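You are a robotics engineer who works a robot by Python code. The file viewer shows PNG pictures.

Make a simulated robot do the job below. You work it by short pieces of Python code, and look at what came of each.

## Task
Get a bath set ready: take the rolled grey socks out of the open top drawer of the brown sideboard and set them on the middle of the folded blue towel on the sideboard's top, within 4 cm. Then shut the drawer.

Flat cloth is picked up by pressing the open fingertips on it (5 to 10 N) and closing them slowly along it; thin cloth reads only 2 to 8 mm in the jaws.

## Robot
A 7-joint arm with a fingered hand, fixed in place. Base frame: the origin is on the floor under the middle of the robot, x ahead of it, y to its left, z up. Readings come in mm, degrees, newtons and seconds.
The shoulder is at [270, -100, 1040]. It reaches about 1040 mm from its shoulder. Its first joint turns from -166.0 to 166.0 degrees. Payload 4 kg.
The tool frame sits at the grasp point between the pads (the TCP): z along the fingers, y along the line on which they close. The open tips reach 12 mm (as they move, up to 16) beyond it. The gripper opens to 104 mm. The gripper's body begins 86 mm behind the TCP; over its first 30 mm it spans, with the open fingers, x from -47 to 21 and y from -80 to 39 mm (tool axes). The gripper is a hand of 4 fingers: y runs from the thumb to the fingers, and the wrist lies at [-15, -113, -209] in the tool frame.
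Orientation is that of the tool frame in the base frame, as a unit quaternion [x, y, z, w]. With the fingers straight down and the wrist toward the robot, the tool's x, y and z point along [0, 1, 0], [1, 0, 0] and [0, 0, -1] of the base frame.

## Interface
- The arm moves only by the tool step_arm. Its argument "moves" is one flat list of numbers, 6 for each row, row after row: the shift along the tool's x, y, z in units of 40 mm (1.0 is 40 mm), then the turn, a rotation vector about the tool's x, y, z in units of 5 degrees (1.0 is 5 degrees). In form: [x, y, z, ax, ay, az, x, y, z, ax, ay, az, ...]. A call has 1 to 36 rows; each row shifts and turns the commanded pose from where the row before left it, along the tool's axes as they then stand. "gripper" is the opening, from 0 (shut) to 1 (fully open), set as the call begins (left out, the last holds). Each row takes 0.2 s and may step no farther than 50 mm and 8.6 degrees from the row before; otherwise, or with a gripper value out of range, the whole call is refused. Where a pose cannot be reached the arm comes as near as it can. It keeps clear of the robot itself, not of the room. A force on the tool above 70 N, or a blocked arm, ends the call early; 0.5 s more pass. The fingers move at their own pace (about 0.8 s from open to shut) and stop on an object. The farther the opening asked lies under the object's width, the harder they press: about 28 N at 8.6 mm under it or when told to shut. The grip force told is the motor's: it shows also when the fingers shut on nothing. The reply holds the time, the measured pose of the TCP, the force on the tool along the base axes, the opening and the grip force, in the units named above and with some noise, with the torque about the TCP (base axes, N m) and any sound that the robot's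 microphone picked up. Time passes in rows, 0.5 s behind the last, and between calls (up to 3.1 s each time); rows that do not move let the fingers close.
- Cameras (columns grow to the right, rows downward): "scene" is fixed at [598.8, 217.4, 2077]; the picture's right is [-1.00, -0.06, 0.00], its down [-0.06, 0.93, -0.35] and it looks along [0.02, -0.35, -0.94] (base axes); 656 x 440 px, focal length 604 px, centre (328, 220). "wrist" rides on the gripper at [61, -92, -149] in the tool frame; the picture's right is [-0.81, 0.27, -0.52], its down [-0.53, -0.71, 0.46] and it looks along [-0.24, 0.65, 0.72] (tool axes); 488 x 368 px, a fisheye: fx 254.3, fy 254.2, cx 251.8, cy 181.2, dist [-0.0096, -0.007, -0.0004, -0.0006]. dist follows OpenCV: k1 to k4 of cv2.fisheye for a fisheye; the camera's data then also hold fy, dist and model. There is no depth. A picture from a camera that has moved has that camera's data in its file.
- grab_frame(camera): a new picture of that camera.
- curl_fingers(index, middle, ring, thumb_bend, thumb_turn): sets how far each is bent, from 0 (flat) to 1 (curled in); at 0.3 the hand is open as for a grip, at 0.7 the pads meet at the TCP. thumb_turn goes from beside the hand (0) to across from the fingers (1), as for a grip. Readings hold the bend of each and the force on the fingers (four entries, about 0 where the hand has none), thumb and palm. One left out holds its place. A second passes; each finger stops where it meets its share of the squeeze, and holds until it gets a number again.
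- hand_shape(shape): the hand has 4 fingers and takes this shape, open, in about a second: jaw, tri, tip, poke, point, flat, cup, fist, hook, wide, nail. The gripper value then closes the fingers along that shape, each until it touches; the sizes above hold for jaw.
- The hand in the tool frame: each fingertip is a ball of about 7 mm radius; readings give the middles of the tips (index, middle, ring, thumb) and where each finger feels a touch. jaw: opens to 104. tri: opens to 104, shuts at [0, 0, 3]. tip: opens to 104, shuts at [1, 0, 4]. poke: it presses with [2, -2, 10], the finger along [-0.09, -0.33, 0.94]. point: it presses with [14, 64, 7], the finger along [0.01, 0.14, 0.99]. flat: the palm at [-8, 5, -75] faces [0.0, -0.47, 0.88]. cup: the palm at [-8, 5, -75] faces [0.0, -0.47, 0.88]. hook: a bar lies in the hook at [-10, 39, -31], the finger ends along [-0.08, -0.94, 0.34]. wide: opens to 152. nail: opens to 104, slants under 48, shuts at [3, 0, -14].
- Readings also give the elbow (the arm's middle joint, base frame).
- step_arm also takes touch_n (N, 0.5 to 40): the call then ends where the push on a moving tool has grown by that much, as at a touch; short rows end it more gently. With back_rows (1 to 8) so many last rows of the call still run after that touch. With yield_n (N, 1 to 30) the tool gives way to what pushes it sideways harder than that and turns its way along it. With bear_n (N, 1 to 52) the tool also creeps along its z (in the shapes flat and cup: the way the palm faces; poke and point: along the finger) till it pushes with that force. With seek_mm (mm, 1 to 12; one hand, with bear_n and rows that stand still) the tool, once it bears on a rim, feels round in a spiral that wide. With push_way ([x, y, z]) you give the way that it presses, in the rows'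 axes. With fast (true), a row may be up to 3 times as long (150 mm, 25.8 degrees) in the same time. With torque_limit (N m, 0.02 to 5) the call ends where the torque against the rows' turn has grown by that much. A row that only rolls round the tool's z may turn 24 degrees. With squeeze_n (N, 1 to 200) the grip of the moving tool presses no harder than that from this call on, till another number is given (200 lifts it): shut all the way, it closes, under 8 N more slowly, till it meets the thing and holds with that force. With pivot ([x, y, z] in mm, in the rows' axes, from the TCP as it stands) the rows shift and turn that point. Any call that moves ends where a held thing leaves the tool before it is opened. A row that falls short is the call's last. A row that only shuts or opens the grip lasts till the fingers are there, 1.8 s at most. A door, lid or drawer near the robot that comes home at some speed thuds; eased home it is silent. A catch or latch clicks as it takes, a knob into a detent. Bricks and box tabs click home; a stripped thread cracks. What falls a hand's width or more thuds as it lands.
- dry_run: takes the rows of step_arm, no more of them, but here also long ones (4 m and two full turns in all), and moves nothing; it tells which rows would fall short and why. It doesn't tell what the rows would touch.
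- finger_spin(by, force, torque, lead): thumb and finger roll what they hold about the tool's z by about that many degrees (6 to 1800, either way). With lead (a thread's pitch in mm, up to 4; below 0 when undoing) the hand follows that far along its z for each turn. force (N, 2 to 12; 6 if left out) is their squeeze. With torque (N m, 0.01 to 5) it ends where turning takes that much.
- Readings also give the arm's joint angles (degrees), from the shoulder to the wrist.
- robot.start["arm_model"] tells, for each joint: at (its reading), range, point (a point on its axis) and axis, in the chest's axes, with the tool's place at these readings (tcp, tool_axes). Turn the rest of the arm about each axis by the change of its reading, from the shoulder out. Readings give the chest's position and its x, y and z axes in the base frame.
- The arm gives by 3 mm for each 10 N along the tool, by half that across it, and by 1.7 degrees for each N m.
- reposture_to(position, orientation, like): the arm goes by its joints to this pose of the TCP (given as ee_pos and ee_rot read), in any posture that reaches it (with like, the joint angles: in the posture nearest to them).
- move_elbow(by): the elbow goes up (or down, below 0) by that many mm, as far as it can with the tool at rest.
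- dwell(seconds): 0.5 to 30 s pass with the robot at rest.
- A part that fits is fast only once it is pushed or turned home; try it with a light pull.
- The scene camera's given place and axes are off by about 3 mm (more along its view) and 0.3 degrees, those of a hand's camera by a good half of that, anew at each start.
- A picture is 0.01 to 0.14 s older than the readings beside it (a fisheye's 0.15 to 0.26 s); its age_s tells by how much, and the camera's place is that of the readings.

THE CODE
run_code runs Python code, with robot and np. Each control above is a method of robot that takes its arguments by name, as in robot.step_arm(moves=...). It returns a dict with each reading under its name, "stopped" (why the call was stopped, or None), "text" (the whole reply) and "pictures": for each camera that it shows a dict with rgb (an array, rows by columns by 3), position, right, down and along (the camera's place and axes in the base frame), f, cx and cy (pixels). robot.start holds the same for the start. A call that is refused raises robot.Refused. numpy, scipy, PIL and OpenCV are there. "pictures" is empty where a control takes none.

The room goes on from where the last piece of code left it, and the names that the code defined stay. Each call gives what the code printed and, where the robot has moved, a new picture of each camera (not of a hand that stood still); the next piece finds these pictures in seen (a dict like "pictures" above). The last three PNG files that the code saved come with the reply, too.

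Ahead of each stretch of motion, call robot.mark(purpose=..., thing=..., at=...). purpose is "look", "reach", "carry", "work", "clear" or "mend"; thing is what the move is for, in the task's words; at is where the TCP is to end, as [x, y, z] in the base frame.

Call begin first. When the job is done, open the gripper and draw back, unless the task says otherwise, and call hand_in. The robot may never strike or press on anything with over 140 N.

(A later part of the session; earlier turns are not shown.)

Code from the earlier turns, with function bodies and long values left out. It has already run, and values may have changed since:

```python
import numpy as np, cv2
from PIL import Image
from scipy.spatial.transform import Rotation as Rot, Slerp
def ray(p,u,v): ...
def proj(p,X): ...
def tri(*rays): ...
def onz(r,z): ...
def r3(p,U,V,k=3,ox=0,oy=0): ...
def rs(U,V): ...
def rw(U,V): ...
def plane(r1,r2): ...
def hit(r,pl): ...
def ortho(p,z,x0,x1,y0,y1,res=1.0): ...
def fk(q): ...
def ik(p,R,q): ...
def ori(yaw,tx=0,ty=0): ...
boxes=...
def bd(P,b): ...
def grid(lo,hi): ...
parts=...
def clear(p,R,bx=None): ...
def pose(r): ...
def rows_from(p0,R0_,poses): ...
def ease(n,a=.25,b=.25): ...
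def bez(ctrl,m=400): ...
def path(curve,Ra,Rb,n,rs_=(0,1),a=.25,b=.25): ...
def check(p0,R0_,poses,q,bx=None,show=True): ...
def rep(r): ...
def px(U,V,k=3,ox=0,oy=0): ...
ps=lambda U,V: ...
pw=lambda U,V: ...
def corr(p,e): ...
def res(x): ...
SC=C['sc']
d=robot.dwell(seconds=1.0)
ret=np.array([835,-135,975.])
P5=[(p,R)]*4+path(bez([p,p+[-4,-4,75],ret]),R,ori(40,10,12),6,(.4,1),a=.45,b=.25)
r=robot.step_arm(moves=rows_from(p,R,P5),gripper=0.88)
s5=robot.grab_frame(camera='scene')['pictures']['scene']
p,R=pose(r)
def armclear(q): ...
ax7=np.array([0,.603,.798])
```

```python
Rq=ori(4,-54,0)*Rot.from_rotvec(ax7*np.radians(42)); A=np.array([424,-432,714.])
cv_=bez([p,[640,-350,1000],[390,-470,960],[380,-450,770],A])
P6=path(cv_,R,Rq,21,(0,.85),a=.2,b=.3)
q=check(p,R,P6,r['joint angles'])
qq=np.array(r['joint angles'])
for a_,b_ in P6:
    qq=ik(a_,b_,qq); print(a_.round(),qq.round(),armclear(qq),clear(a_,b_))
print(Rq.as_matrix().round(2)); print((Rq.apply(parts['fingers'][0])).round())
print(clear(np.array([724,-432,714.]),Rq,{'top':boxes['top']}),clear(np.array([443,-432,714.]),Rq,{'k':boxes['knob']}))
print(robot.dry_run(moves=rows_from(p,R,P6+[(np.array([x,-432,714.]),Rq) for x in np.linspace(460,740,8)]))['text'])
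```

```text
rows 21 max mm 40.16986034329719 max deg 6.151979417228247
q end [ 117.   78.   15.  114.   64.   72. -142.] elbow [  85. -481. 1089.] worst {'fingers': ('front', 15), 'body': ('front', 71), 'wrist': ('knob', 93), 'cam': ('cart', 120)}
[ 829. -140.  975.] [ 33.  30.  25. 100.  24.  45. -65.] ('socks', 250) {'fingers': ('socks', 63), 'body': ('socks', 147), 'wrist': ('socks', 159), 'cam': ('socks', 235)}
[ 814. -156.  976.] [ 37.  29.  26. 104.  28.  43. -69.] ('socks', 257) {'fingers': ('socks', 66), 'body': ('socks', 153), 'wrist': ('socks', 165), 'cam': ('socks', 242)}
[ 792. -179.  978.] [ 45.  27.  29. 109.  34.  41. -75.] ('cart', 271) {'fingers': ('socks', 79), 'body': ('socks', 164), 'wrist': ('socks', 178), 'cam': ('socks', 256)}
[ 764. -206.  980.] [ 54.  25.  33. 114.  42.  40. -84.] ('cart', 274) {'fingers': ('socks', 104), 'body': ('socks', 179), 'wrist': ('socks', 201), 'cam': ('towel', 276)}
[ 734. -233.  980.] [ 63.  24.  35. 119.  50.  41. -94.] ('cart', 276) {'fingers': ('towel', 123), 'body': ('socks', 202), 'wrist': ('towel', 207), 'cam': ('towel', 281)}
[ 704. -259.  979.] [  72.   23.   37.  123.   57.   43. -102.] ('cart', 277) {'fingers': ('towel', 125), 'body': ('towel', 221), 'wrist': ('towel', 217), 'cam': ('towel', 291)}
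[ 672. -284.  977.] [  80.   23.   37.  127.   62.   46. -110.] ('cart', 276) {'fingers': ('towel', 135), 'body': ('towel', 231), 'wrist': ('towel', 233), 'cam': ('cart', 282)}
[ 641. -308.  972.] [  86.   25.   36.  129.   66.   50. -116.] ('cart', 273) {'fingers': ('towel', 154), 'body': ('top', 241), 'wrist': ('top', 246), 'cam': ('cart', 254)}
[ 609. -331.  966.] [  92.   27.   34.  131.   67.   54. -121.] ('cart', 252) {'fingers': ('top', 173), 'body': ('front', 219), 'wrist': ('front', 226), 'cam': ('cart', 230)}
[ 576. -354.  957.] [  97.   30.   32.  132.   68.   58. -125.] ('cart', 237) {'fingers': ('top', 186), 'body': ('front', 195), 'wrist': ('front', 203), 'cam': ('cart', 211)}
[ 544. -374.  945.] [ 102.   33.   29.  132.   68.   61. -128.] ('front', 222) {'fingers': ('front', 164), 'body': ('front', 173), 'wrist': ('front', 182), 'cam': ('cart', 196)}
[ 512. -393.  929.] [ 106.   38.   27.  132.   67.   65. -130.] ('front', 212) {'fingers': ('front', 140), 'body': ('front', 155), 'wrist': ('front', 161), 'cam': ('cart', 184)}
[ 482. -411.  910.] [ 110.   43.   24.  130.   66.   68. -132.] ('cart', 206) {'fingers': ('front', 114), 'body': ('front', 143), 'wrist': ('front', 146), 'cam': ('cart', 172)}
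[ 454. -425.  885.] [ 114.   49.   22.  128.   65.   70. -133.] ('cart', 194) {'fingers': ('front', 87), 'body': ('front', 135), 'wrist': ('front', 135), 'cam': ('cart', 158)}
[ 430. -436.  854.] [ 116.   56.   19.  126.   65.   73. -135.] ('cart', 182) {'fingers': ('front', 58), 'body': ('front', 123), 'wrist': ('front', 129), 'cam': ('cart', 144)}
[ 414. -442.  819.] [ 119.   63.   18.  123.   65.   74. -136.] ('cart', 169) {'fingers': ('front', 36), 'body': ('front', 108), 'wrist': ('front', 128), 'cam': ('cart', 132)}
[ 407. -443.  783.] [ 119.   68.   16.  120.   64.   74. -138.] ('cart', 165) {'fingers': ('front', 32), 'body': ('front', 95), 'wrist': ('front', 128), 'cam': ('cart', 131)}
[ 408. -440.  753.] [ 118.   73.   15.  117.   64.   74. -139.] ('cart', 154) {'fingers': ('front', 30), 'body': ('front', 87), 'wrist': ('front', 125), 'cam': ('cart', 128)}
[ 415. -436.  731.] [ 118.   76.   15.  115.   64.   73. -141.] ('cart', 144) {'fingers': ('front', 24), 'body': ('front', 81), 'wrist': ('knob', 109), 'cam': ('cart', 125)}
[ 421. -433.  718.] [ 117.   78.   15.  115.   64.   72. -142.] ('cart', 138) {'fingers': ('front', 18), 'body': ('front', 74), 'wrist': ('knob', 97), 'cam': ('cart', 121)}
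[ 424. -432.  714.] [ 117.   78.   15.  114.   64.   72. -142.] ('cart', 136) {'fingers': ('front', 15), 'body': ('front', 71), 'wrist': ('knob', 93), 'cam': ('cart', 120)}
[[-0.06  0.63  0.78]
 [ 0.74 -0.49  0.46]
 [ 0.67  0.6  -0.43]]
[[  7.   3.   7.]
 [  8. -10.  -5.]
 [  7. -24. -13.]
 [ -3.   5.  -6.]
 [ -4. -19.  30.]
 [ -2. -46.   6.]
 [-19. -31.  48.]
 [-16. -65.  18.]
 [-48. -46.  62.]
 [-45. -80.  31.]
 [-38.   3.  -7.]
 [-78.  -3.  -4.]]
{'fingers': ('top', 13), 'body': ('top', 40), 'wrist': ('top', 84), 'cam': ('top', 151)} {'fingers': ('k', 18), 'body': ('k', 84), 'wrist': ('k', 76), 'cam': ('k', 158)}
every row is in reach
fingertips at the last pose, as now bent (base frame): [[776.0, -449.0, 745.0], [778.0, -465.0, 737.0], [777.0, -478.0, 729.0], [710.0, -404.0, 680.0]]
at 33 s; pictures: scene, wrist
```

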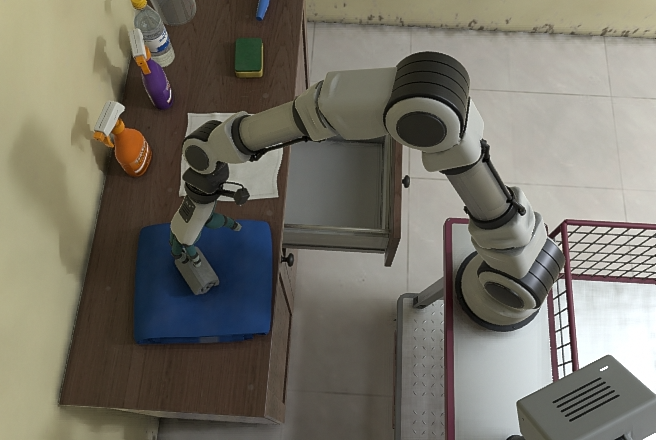

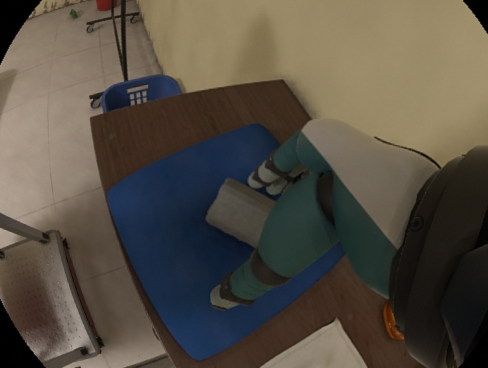

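```python
robot.mark(purpose='reach',thing='open top drawer',at=A.tolist())
r=robot.step_arm(moves=rows_from(p,R,P6),gripper=0.0,squeeze_n=20); print(r['text'])
w8=robot.grab_frame(camera='wrist')['pictures']['wrist']
Image.fromarray(np.clip(255*(w8['rgb']/220.)**.8,0,255).astype(np.uint8)).resize((1464,1104),Image.BICUBIC).save('w1.png')
s8=robot.grab_frame(camera='scene')['pictures']['scene']
Image.fromarray(s8['rgb'][90:270,340:540]).resize((1200,1080),Image.BICUBIC).save('o2.png')
```

```text
clock: 38.1
ee_pos: [422.6, -430.4, 714.7]
ee_rot: [0.68, 0.498, 0.535, 0.058]
wrist_force: [-9.5, -0.3, 4.0]
ft_torque: [-0.09, -0.53, -0.24]
gripper_width: 26.7
finger_force: 0.0
shape: jaw
bend: [0.32, 0.71, 0.71, 0.67, 1.0]
finger forces: [10.1, 0.0, 0.1, 0.0, 0.0, 0.0]
fingertips: [[6.5, 57.4, 2.8], [-11.3, 3.8, 3.4], [-28.1, 4.0, 0.1], [-0.7, -12.8, 2.9]]
touch: [[2.6, 63.7, 8.2], -, -, -]
joint angles: [115.7, 77.8, 13.3, 114.8, 65.4, 74.9, -143.6]
elbow: [93.6, -485.3, 1089.5]
joints allow a turn about the tool's z of: [110.0, -130.0]
chest position: [270.5, -2.0, 1037.6]
chest axes: [[1.0, -0.0001, -0.0007], [0.0001, 1.0, 0.0021], [0.0007, -0.0021, 1.0]]
at 40 s; pictures: scene, wrist, w1.png, o2.png
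```

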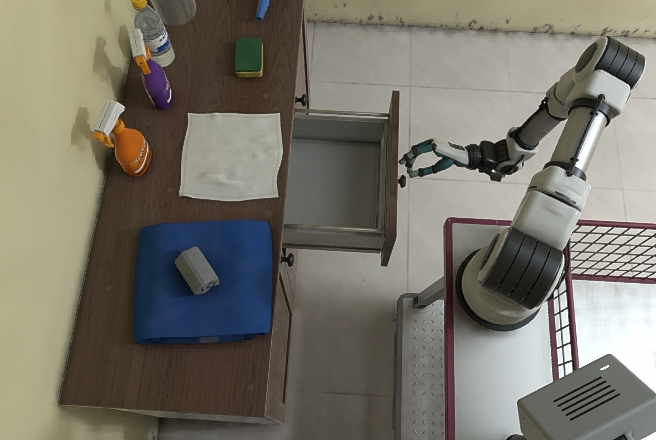

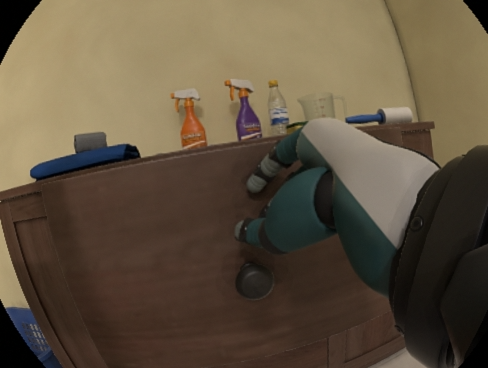

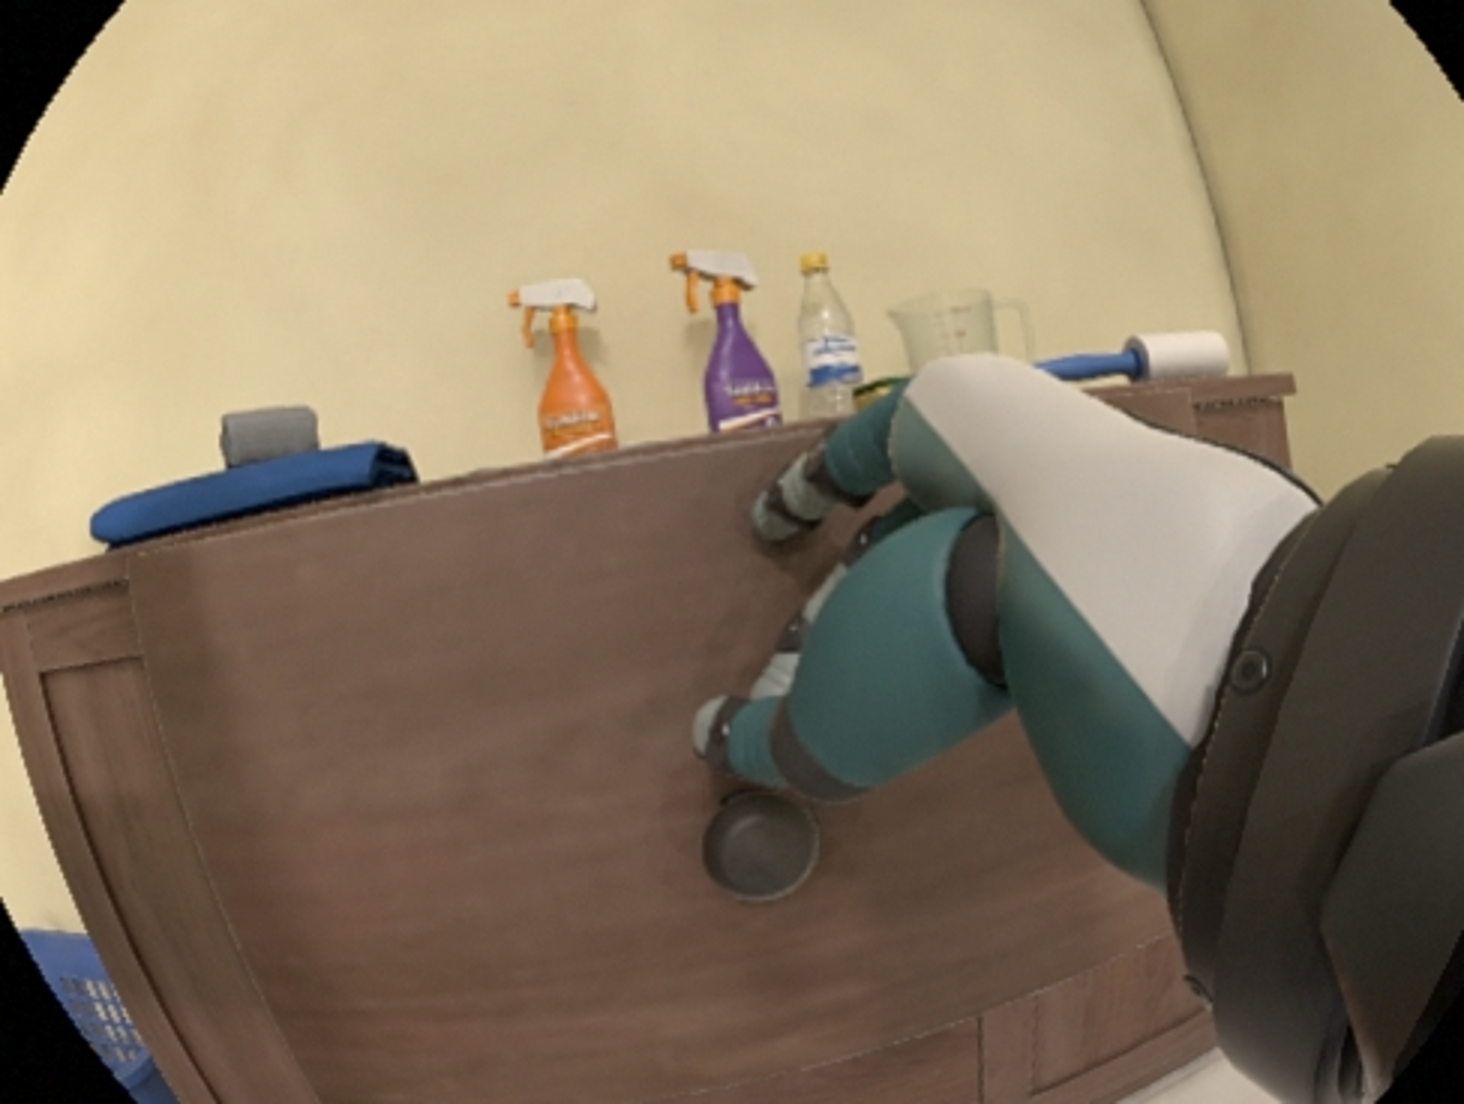

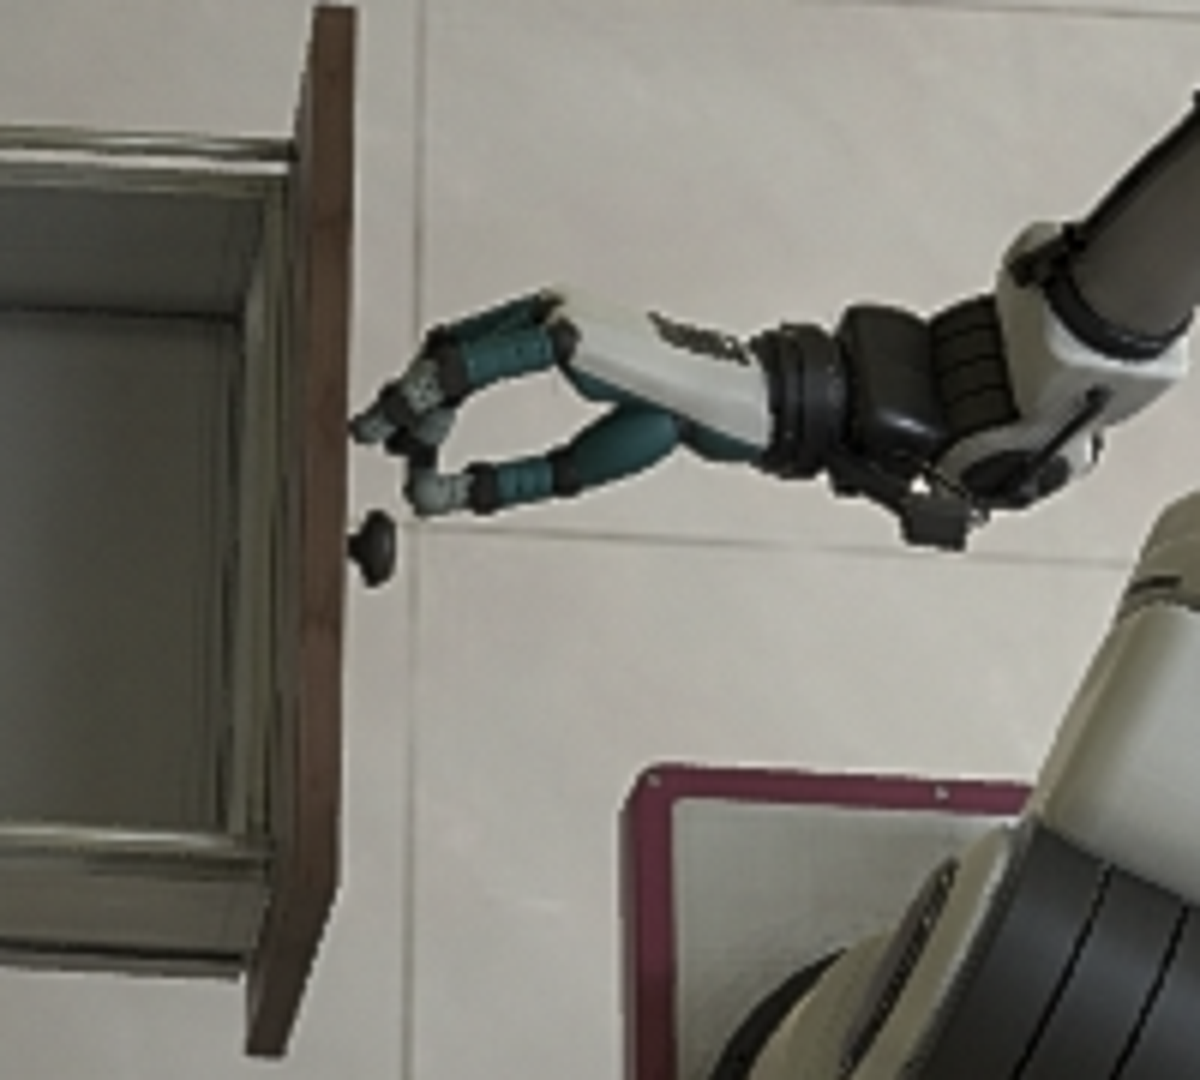

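```python
B=np.array([674,-432,703.])
P7=path(bez([A,B]),Rq,Rq,15,a=.3,b=.4)
check(A,Rq,P7,r['joint angles'],{'top':boxes['top']})
robot.mark(purpose='work',thing='open top drawer',at=[696,-432,703])
r=robot.step_arm(moves=rows_from(A,Rq,P7)); print(r['text'])
w9=robot.grab_frame(camera='wrist')['pictures']['wrist']
Image.fromarray(np.clip(255*(w9['rgb']/220.)**.8,0,255).astype(np.uint8)).resize((1464,1104),Image.BICUBIC).save('w1.png')
s9=robot.grab_frame(camera='scene')['pictures']['scene']
Image.fromarray(s9['rgb'][70:290,240:420]).resize((1080,1320),Image.BICUBIC).save('o2.png')
```

```text
rows 15 max mm 22.32398459056985 max deg 0.0
q end [  96.   86.   31.  109.   89.   59. -150.] elbow [ 244. -524. 1035.] worst {'fingers': ('top', 58), 'body': ('top', 91), 'wrist': ('top', 135), 'cam': ('top', 201)}
clock: 43.5
ee_pos: [673.1, -432.1, 704.0]
ee_rot: [0.681, 0.501, 0.531, 0.051]
wrist_force: [-10.0, 0.1, 2.0]
ft_torque: [0.0, -0.03, -0.15]
gripper_width: 0.0
finger_force: 20.3
shape: jaw
bend: [0.71, 0.73, 0.71, 0.73, 1.0]
finger forces: [0.0, 4.7, 1.5, 0.0, 0.0, 0.0]
fingertips: [[6.8, 3.4, 3.0], [-11.0, -2.7, 0.5], [-26.9, 3.0, -0.3], [0.1, -3.5, 2.2]]
touch: [-, [-12.9, 17.9, -0.6], [-30.7, 20.8, -4.6], -]
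joint angles: [96.8, 86.0, 31.7, 109.6, 89.3, 58.4, -150.1]
elbow: [239.7, -524.6, 1036.6]
joints allow a turn about the tool's z of: [270.0, -150.0]
chest position: [271.0, -2.2, 1037.5]
chest axes: [[1.0, 0.0, -0.0011], [0.0, 1.0, 0.0023], [0.0011, -0.0023, 1.0]]
at 43 s; pictures: scene, wrist, w1.png, o2.png
```

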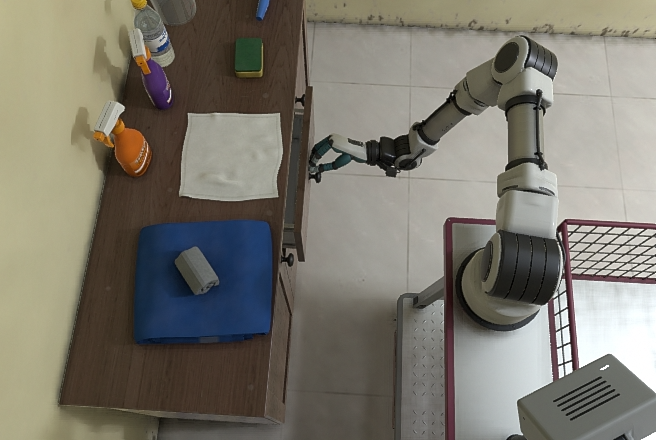

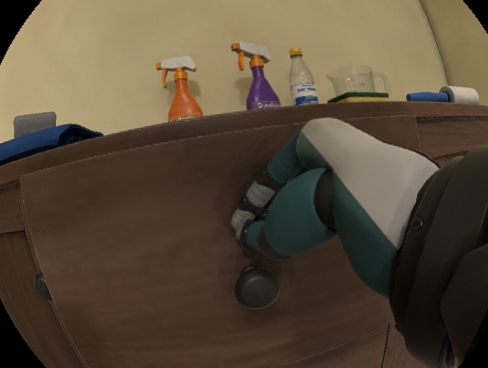

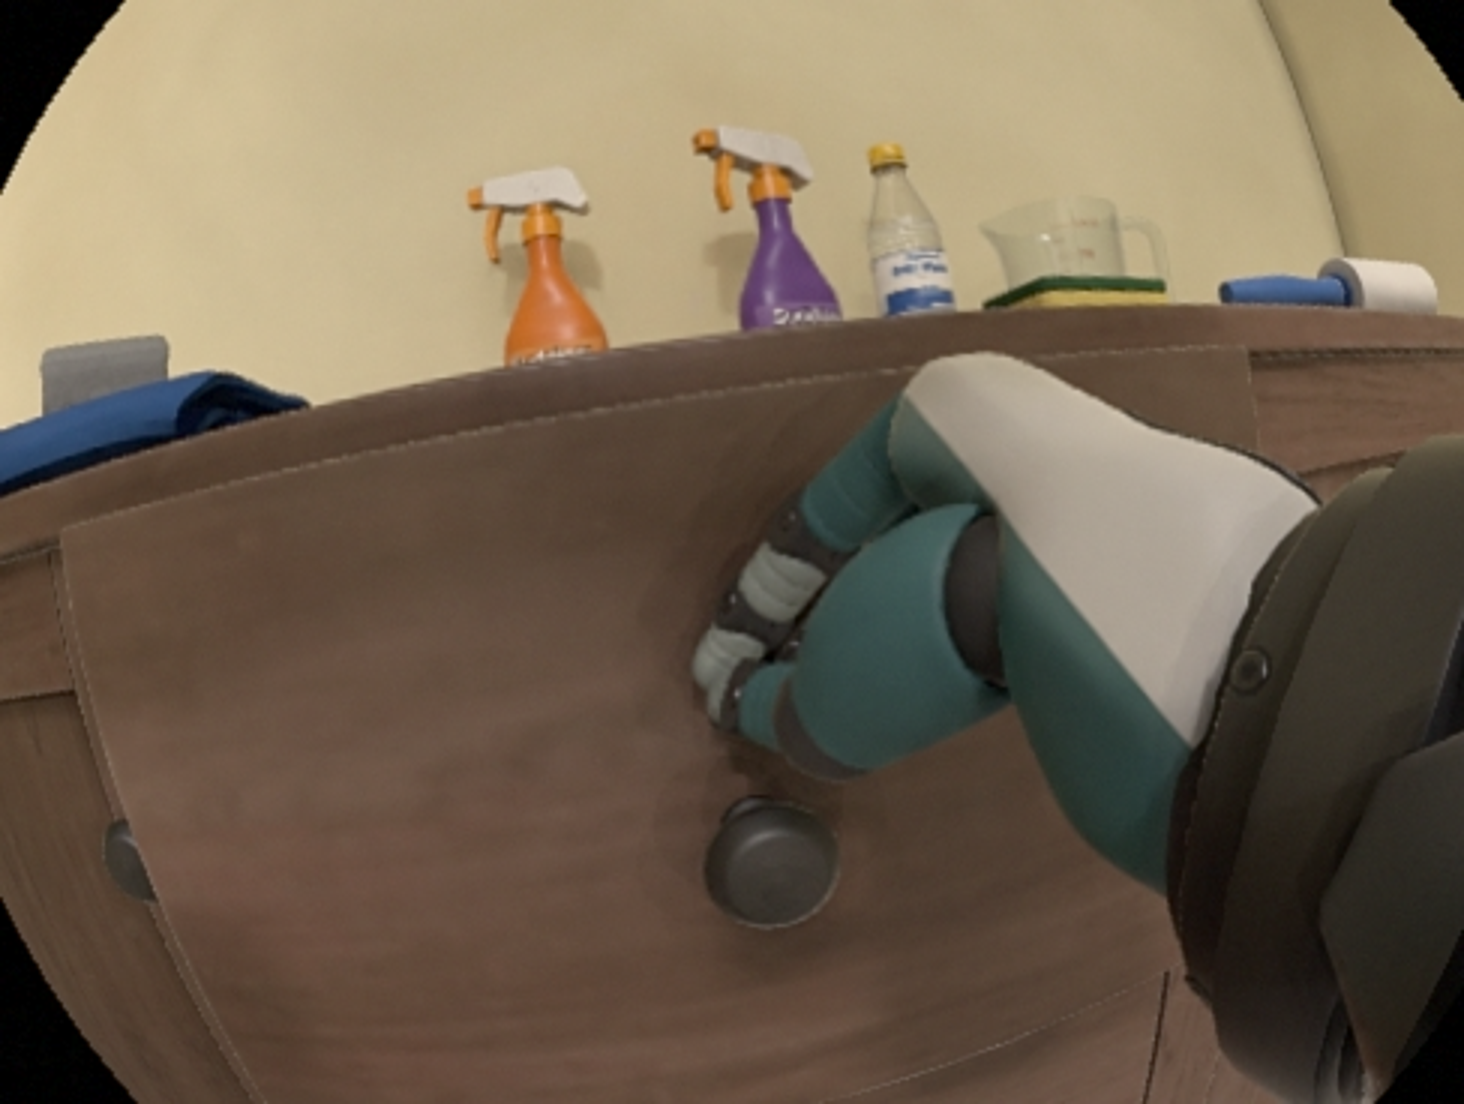

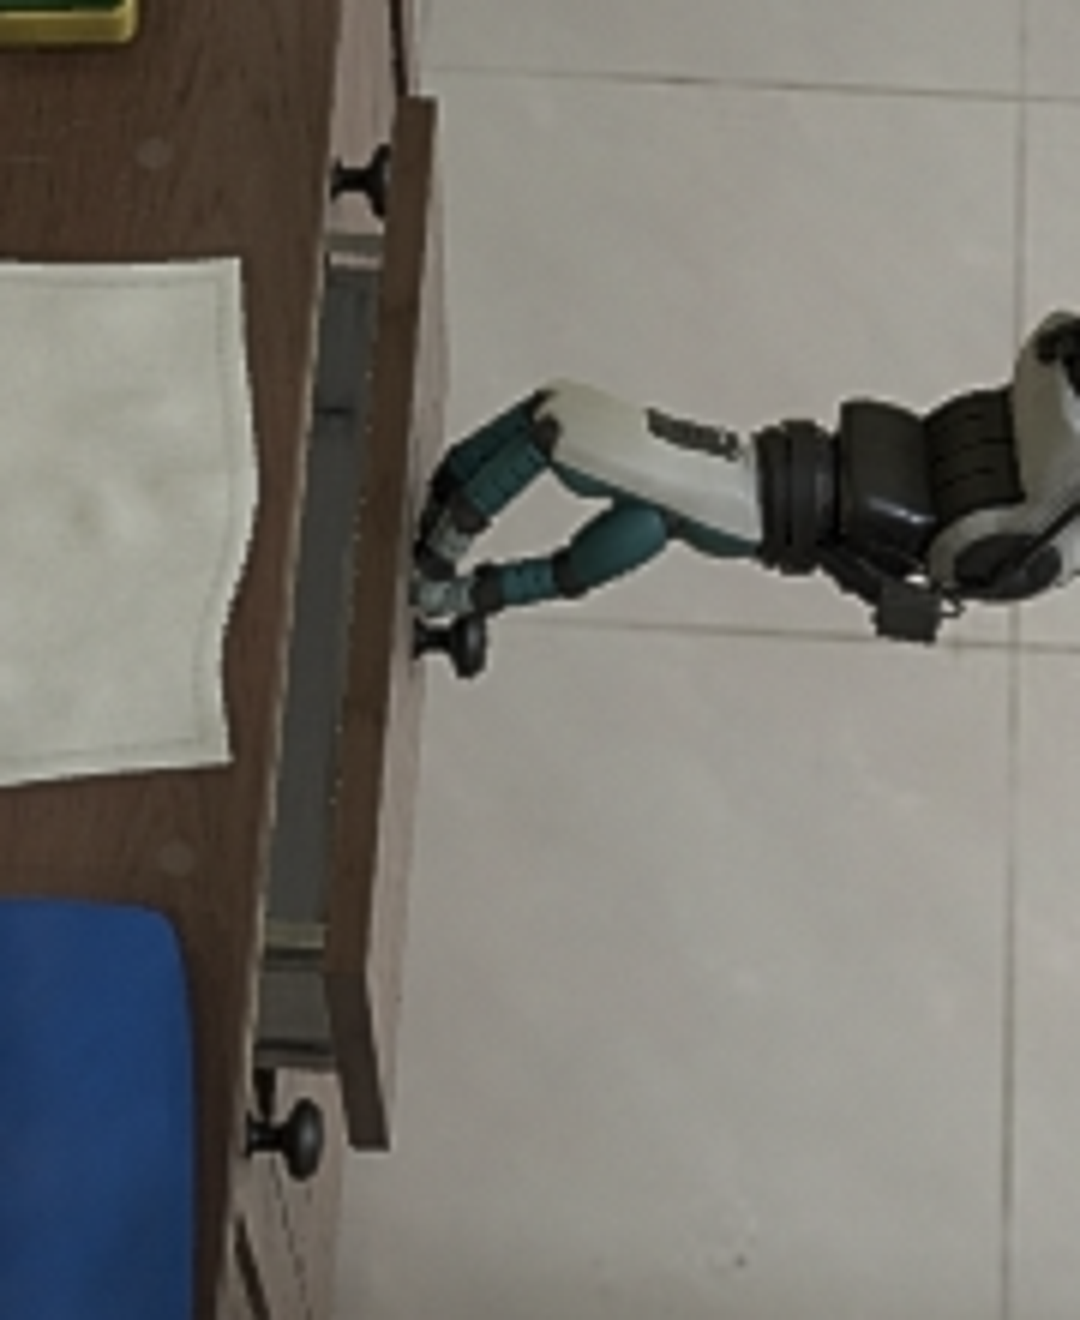

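```python
print('front now',onz(r3(SC,366,962,6,240,70),774),'knob',onz(r3(SC,468,642,6,240,70),656),'door knob',onz(r3(SC,303,1138,6,240,70),656))
robot.mark(purpose='work',thing='open top drawer',at=[729,-432,703])
r=robot.step_arm(moves=rows_from(B,Rq,[(B+[4.5*k,0,0],Rq) for k in range(1,16)]),touch_n=10); print(r['text'])
w9=robot.grab_frame(camera='wrist')['pictures']['wrist']
Image.fromarray(np.clip(255*(w9['rgb']/220.)**.8,0,255).astype(np.uint8)).resize((1464,1104),Image.BICUBIC).save('w1.png')
s9=robot.grab_frame(camera='scene')['pictures']['scene']
Image.fromarray(s9['rgb'][70:290,240:420]).resize((1080,1320),Image.BICUBIC).save('o2.png')
```

```text
front now [ 684.6 -238.   774. ] knob [ 660.4 -427.6  656. ] door knob [ 712.1 -201.7  656. ]
clock: 46.9
ee_pos: [725.4, -433.3, 703.7]
ee_rot: [0.684, 0.499, 0.529, 0.054]
wrist_force: [-7.3, 0.4, 0.9]
ft_torque: [0.03, -0.02, -0.09]
gripper_width: 0.0
finger_force: 19.9
shape: jaw
bend: [0.71, 0.73, 0.71, 0.74, 1.0]
finger forces: [0.1, 2.5, 0.1, 0.0, 0.0, 0.1]
fingertips: [[7.7, 4.1, 3.1], [-10.7, -2.2, 0.7], [-26.9, 3.0, -0.3], [-0.4, -2.1, 1.8]]
touch: [-, [-11.7, 18.2, -1.5], -, -]
joint angles: [92.1, 87.4, 34.8, 106.1, 93.8, 56.3, -150.7]
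elbow: [276.2, -525.8, 1026.6]
joints allow a turn about the tool's z of: [270.0, -150.0]
chest position: [271.8, -2.1, 1038.9]
chest axes: [[1.0, 0.0002, -0.0012], [-0.0001, 1.0, 0.0023], [0.0012, -0.0023, 1.0]]
heard: click
stopped in row 14: the force on the tool changed by as much as was asked; the commanded pose now lies on the row's line, as far along as the tool got
at 47 s; pictures: scene, wrist, w1.png, o2.png
```

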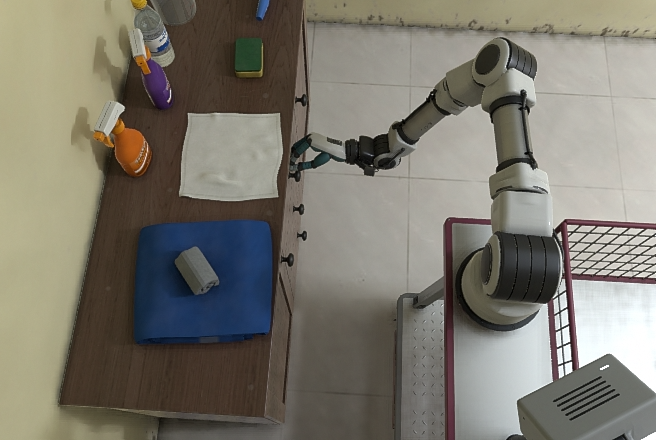

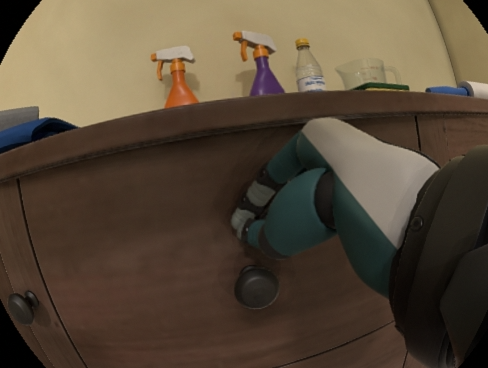

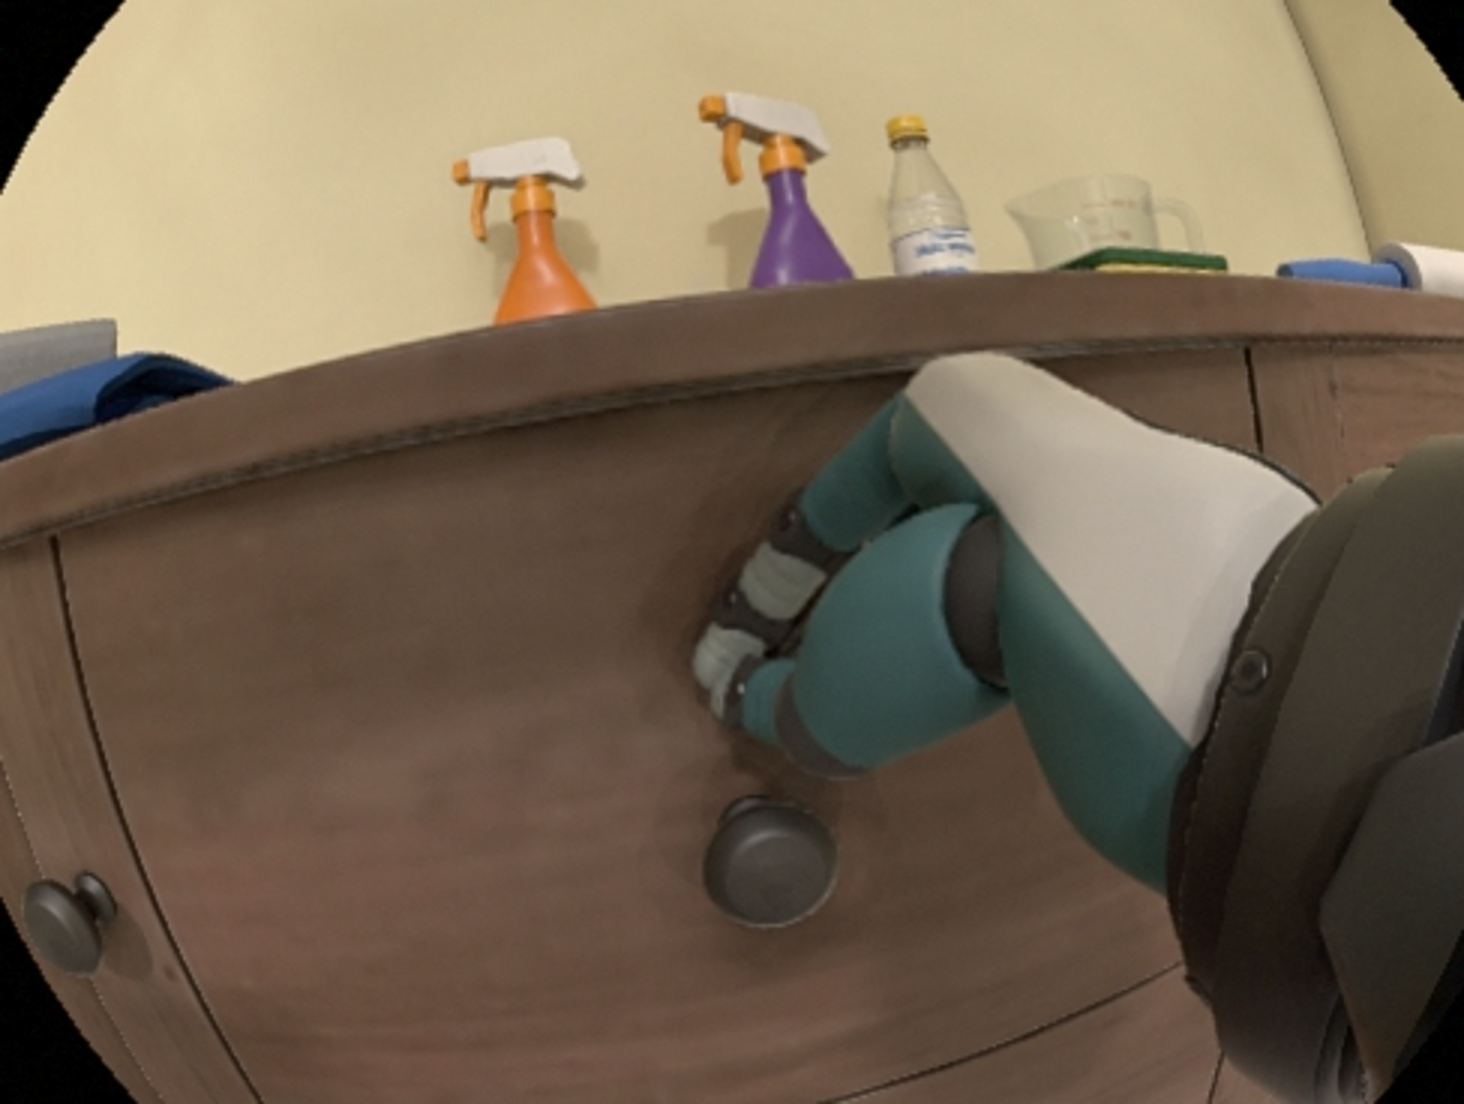

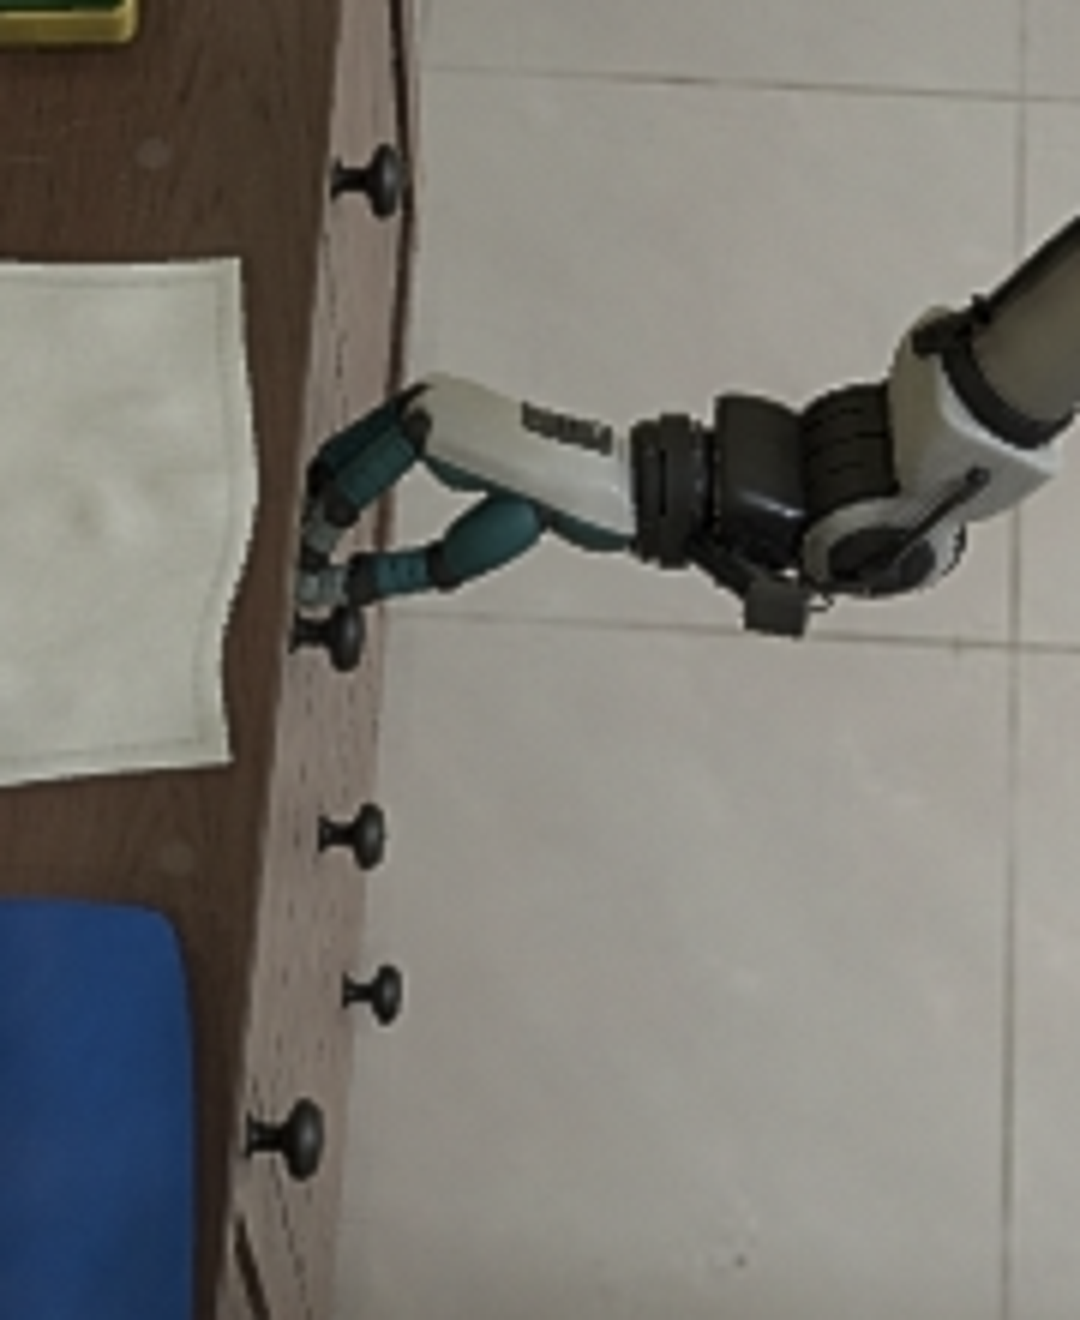

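```python
p,R=pose(r)
E1=p+[-55,0,8]; E2=np.array([570,-440,790.])
robot.mark(purpose='clear',thing='top drawer',at=E2.tolist())
r=robot.step_arm(moves=rows_from(p,R,path(bez([p,E1]),R,R,3,a=.5,b=0)))
r=robot.step_arm(moves=rows_from(E1,R,path(bez([E1,E1+[-55,0,15],E2]),R,R,6,a=0,b=.5)),gripper=1.0); print(r['text'])
s9=robot.grab_frame(camera='scene')['pictures']['scene']; w9=robot.grab_frame(camera='wrist')['pictures']['wrist']
Image.fromarray(s9['rgb'][0:440,60:360]).resize((900,1320),Image.BICUBIC).save('o2.png')
Image.fromarray(np.clip(255*(w9['rgb']/220.)**.8,0,255).astype(np.uint8)).resize((1464,1104),Image.BICUBIC).save('w1.png')
rgb=s9['rgb'].astype(int); mb=((rgb[...,2]>rgb[...,0]+20)&(rgb[...,2]>rgb[...,1]+8)); ms=np.zeros_like(mb); ms[235:310,160:235]=~mb[235:310,160:235]&(rgb[235:310,160:235].sum(2)>150)
v,u=np.nonzero(ms); cs=onz(ray(SC,u.mean(),v.mean()),865); print('socks',cs,'offset',np.hypot(cs[0]-880,cs[1]+99))
print('knobs x',[onz(r3(SC,*q,6,240,70),656)[0] for q in [(385,181),(345,636),(303,1138)]])
```

```text
clock: 49.4
ee_pos: [572.1, -439.2, 789.4]
ee_rot: [0.683, 0.5, 0.53, 0.052]
wrist_force: [0.8, -0.1, 0.2]
ft_torque: [-0.02, 0.0, 0.01]
gripper_width: 97.7
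finger_force: 0.0
shape: jaw
bend: [0.32, 0.3, 0.3, 0.33, 0.98]
finger forces: [0.0, 0.0, 0.1, 0.1, 0.0, 0.1]
fingertips: [[5.4, 55.1, 4.2], [-11.8, 58.8, 4.0], [-28.4, 60.4, 0.4], [0.0, -60.2, 2.6]]
joint angles: [107.0, 71.6, 28.1, 121.9, 82.8, 63.0, -144.6]
elbow: [166.5, -501.8, 1138.9]
joints allow a turn about the tool's z of: [280.0, -160.0]
chest position: [271.7, -2.0, 1038.9]
chest axes: [[1.0, 0.0, -0.0012], [0.0, 1.0, 0.0023], [0.0012, -0.0023, 1.0]]
socks [ 887.5 -103.2  865. ] offset 8.595929269136644
knobs x [np.float64(713.8), np.float64(713.4), np.float64(712.1)]
at 50 s; pictures: scene, wrist, o2.png, w1.png
```

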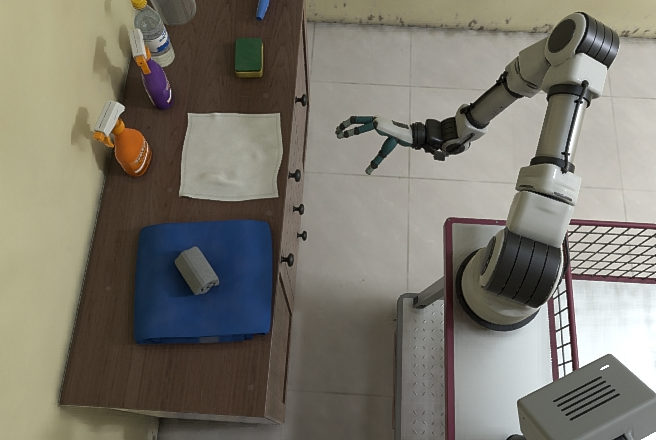

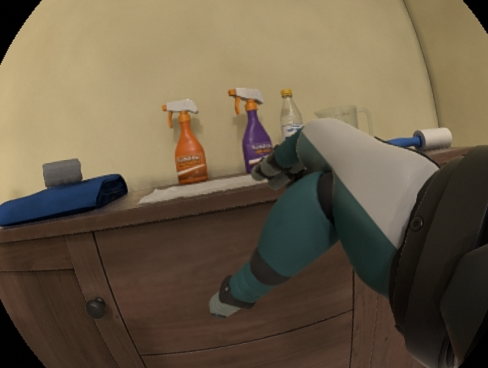

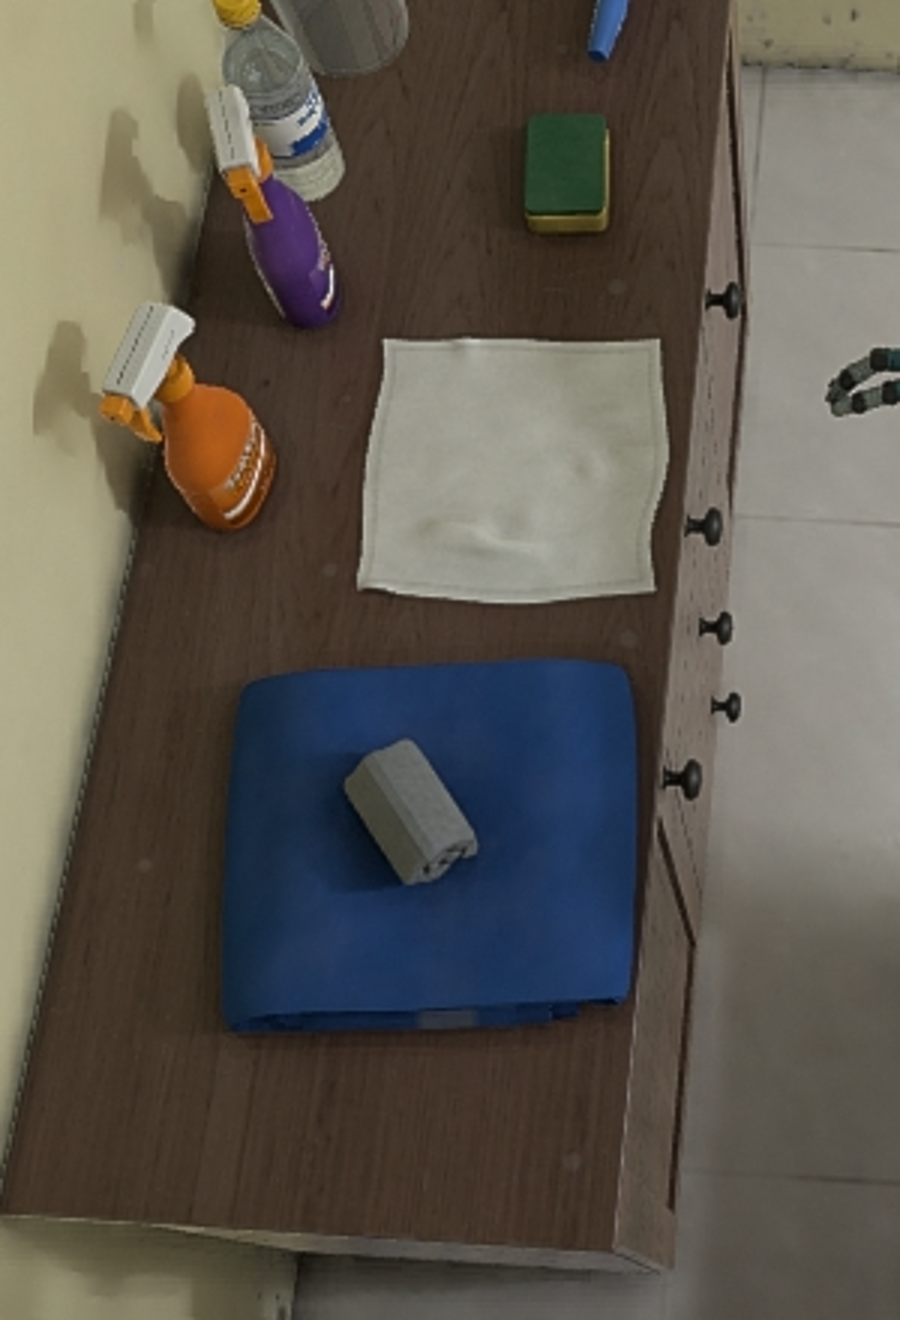

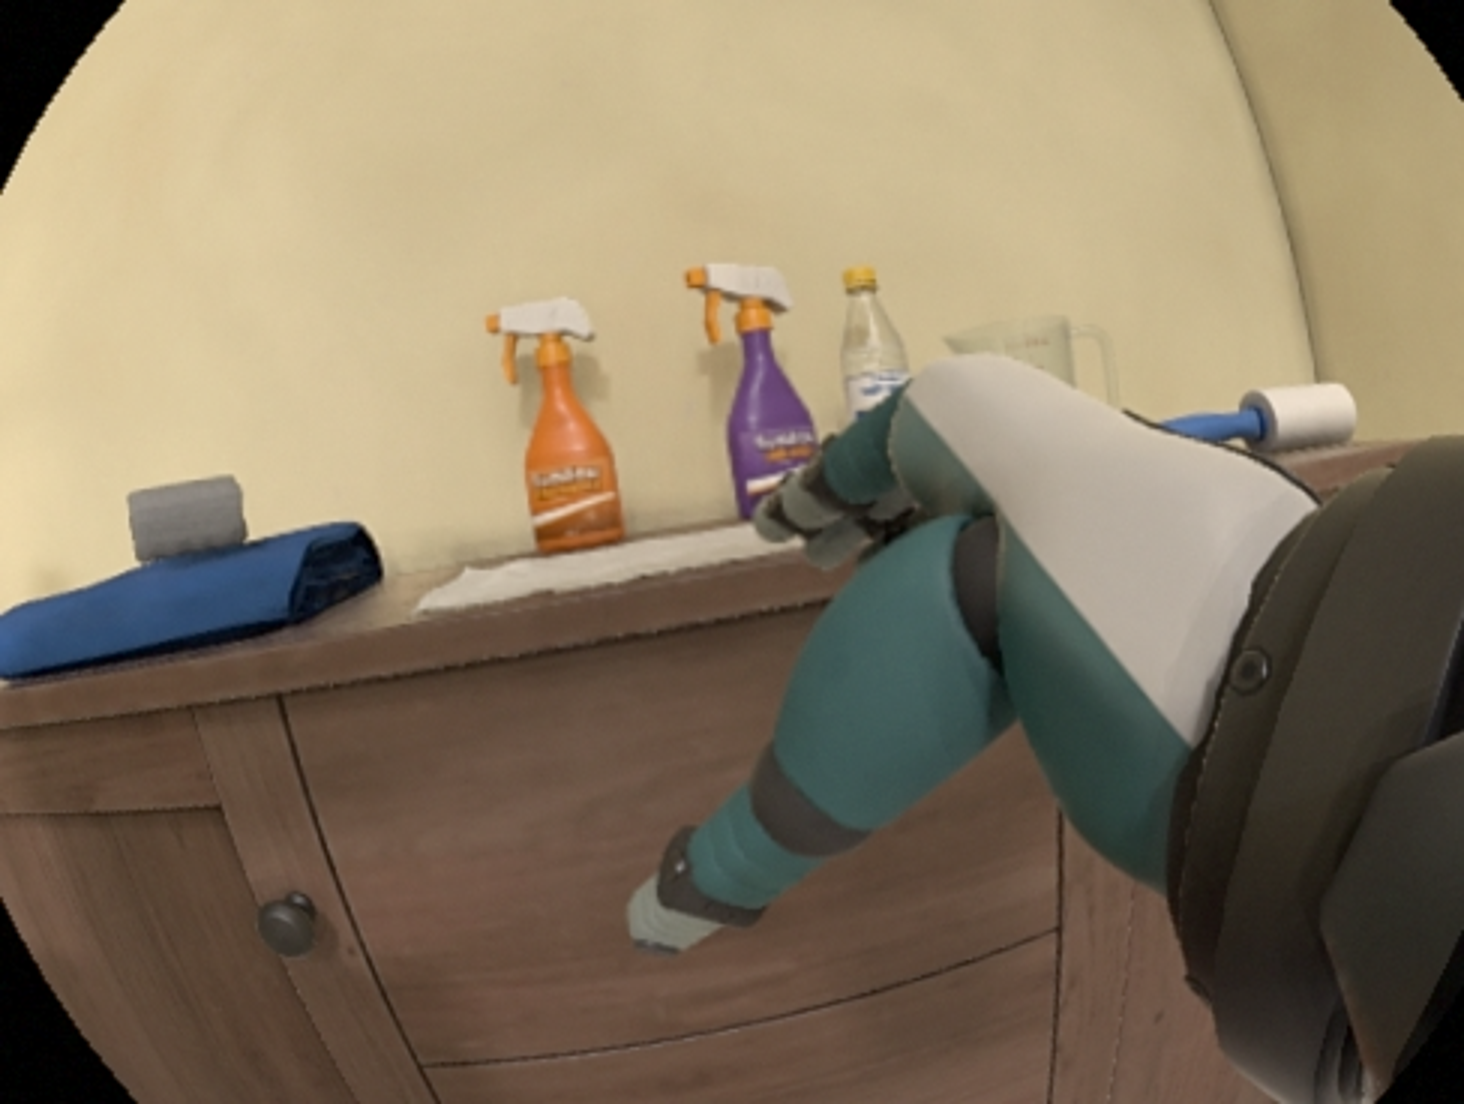

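Request:
hand_in()

```text
Handed in.
```

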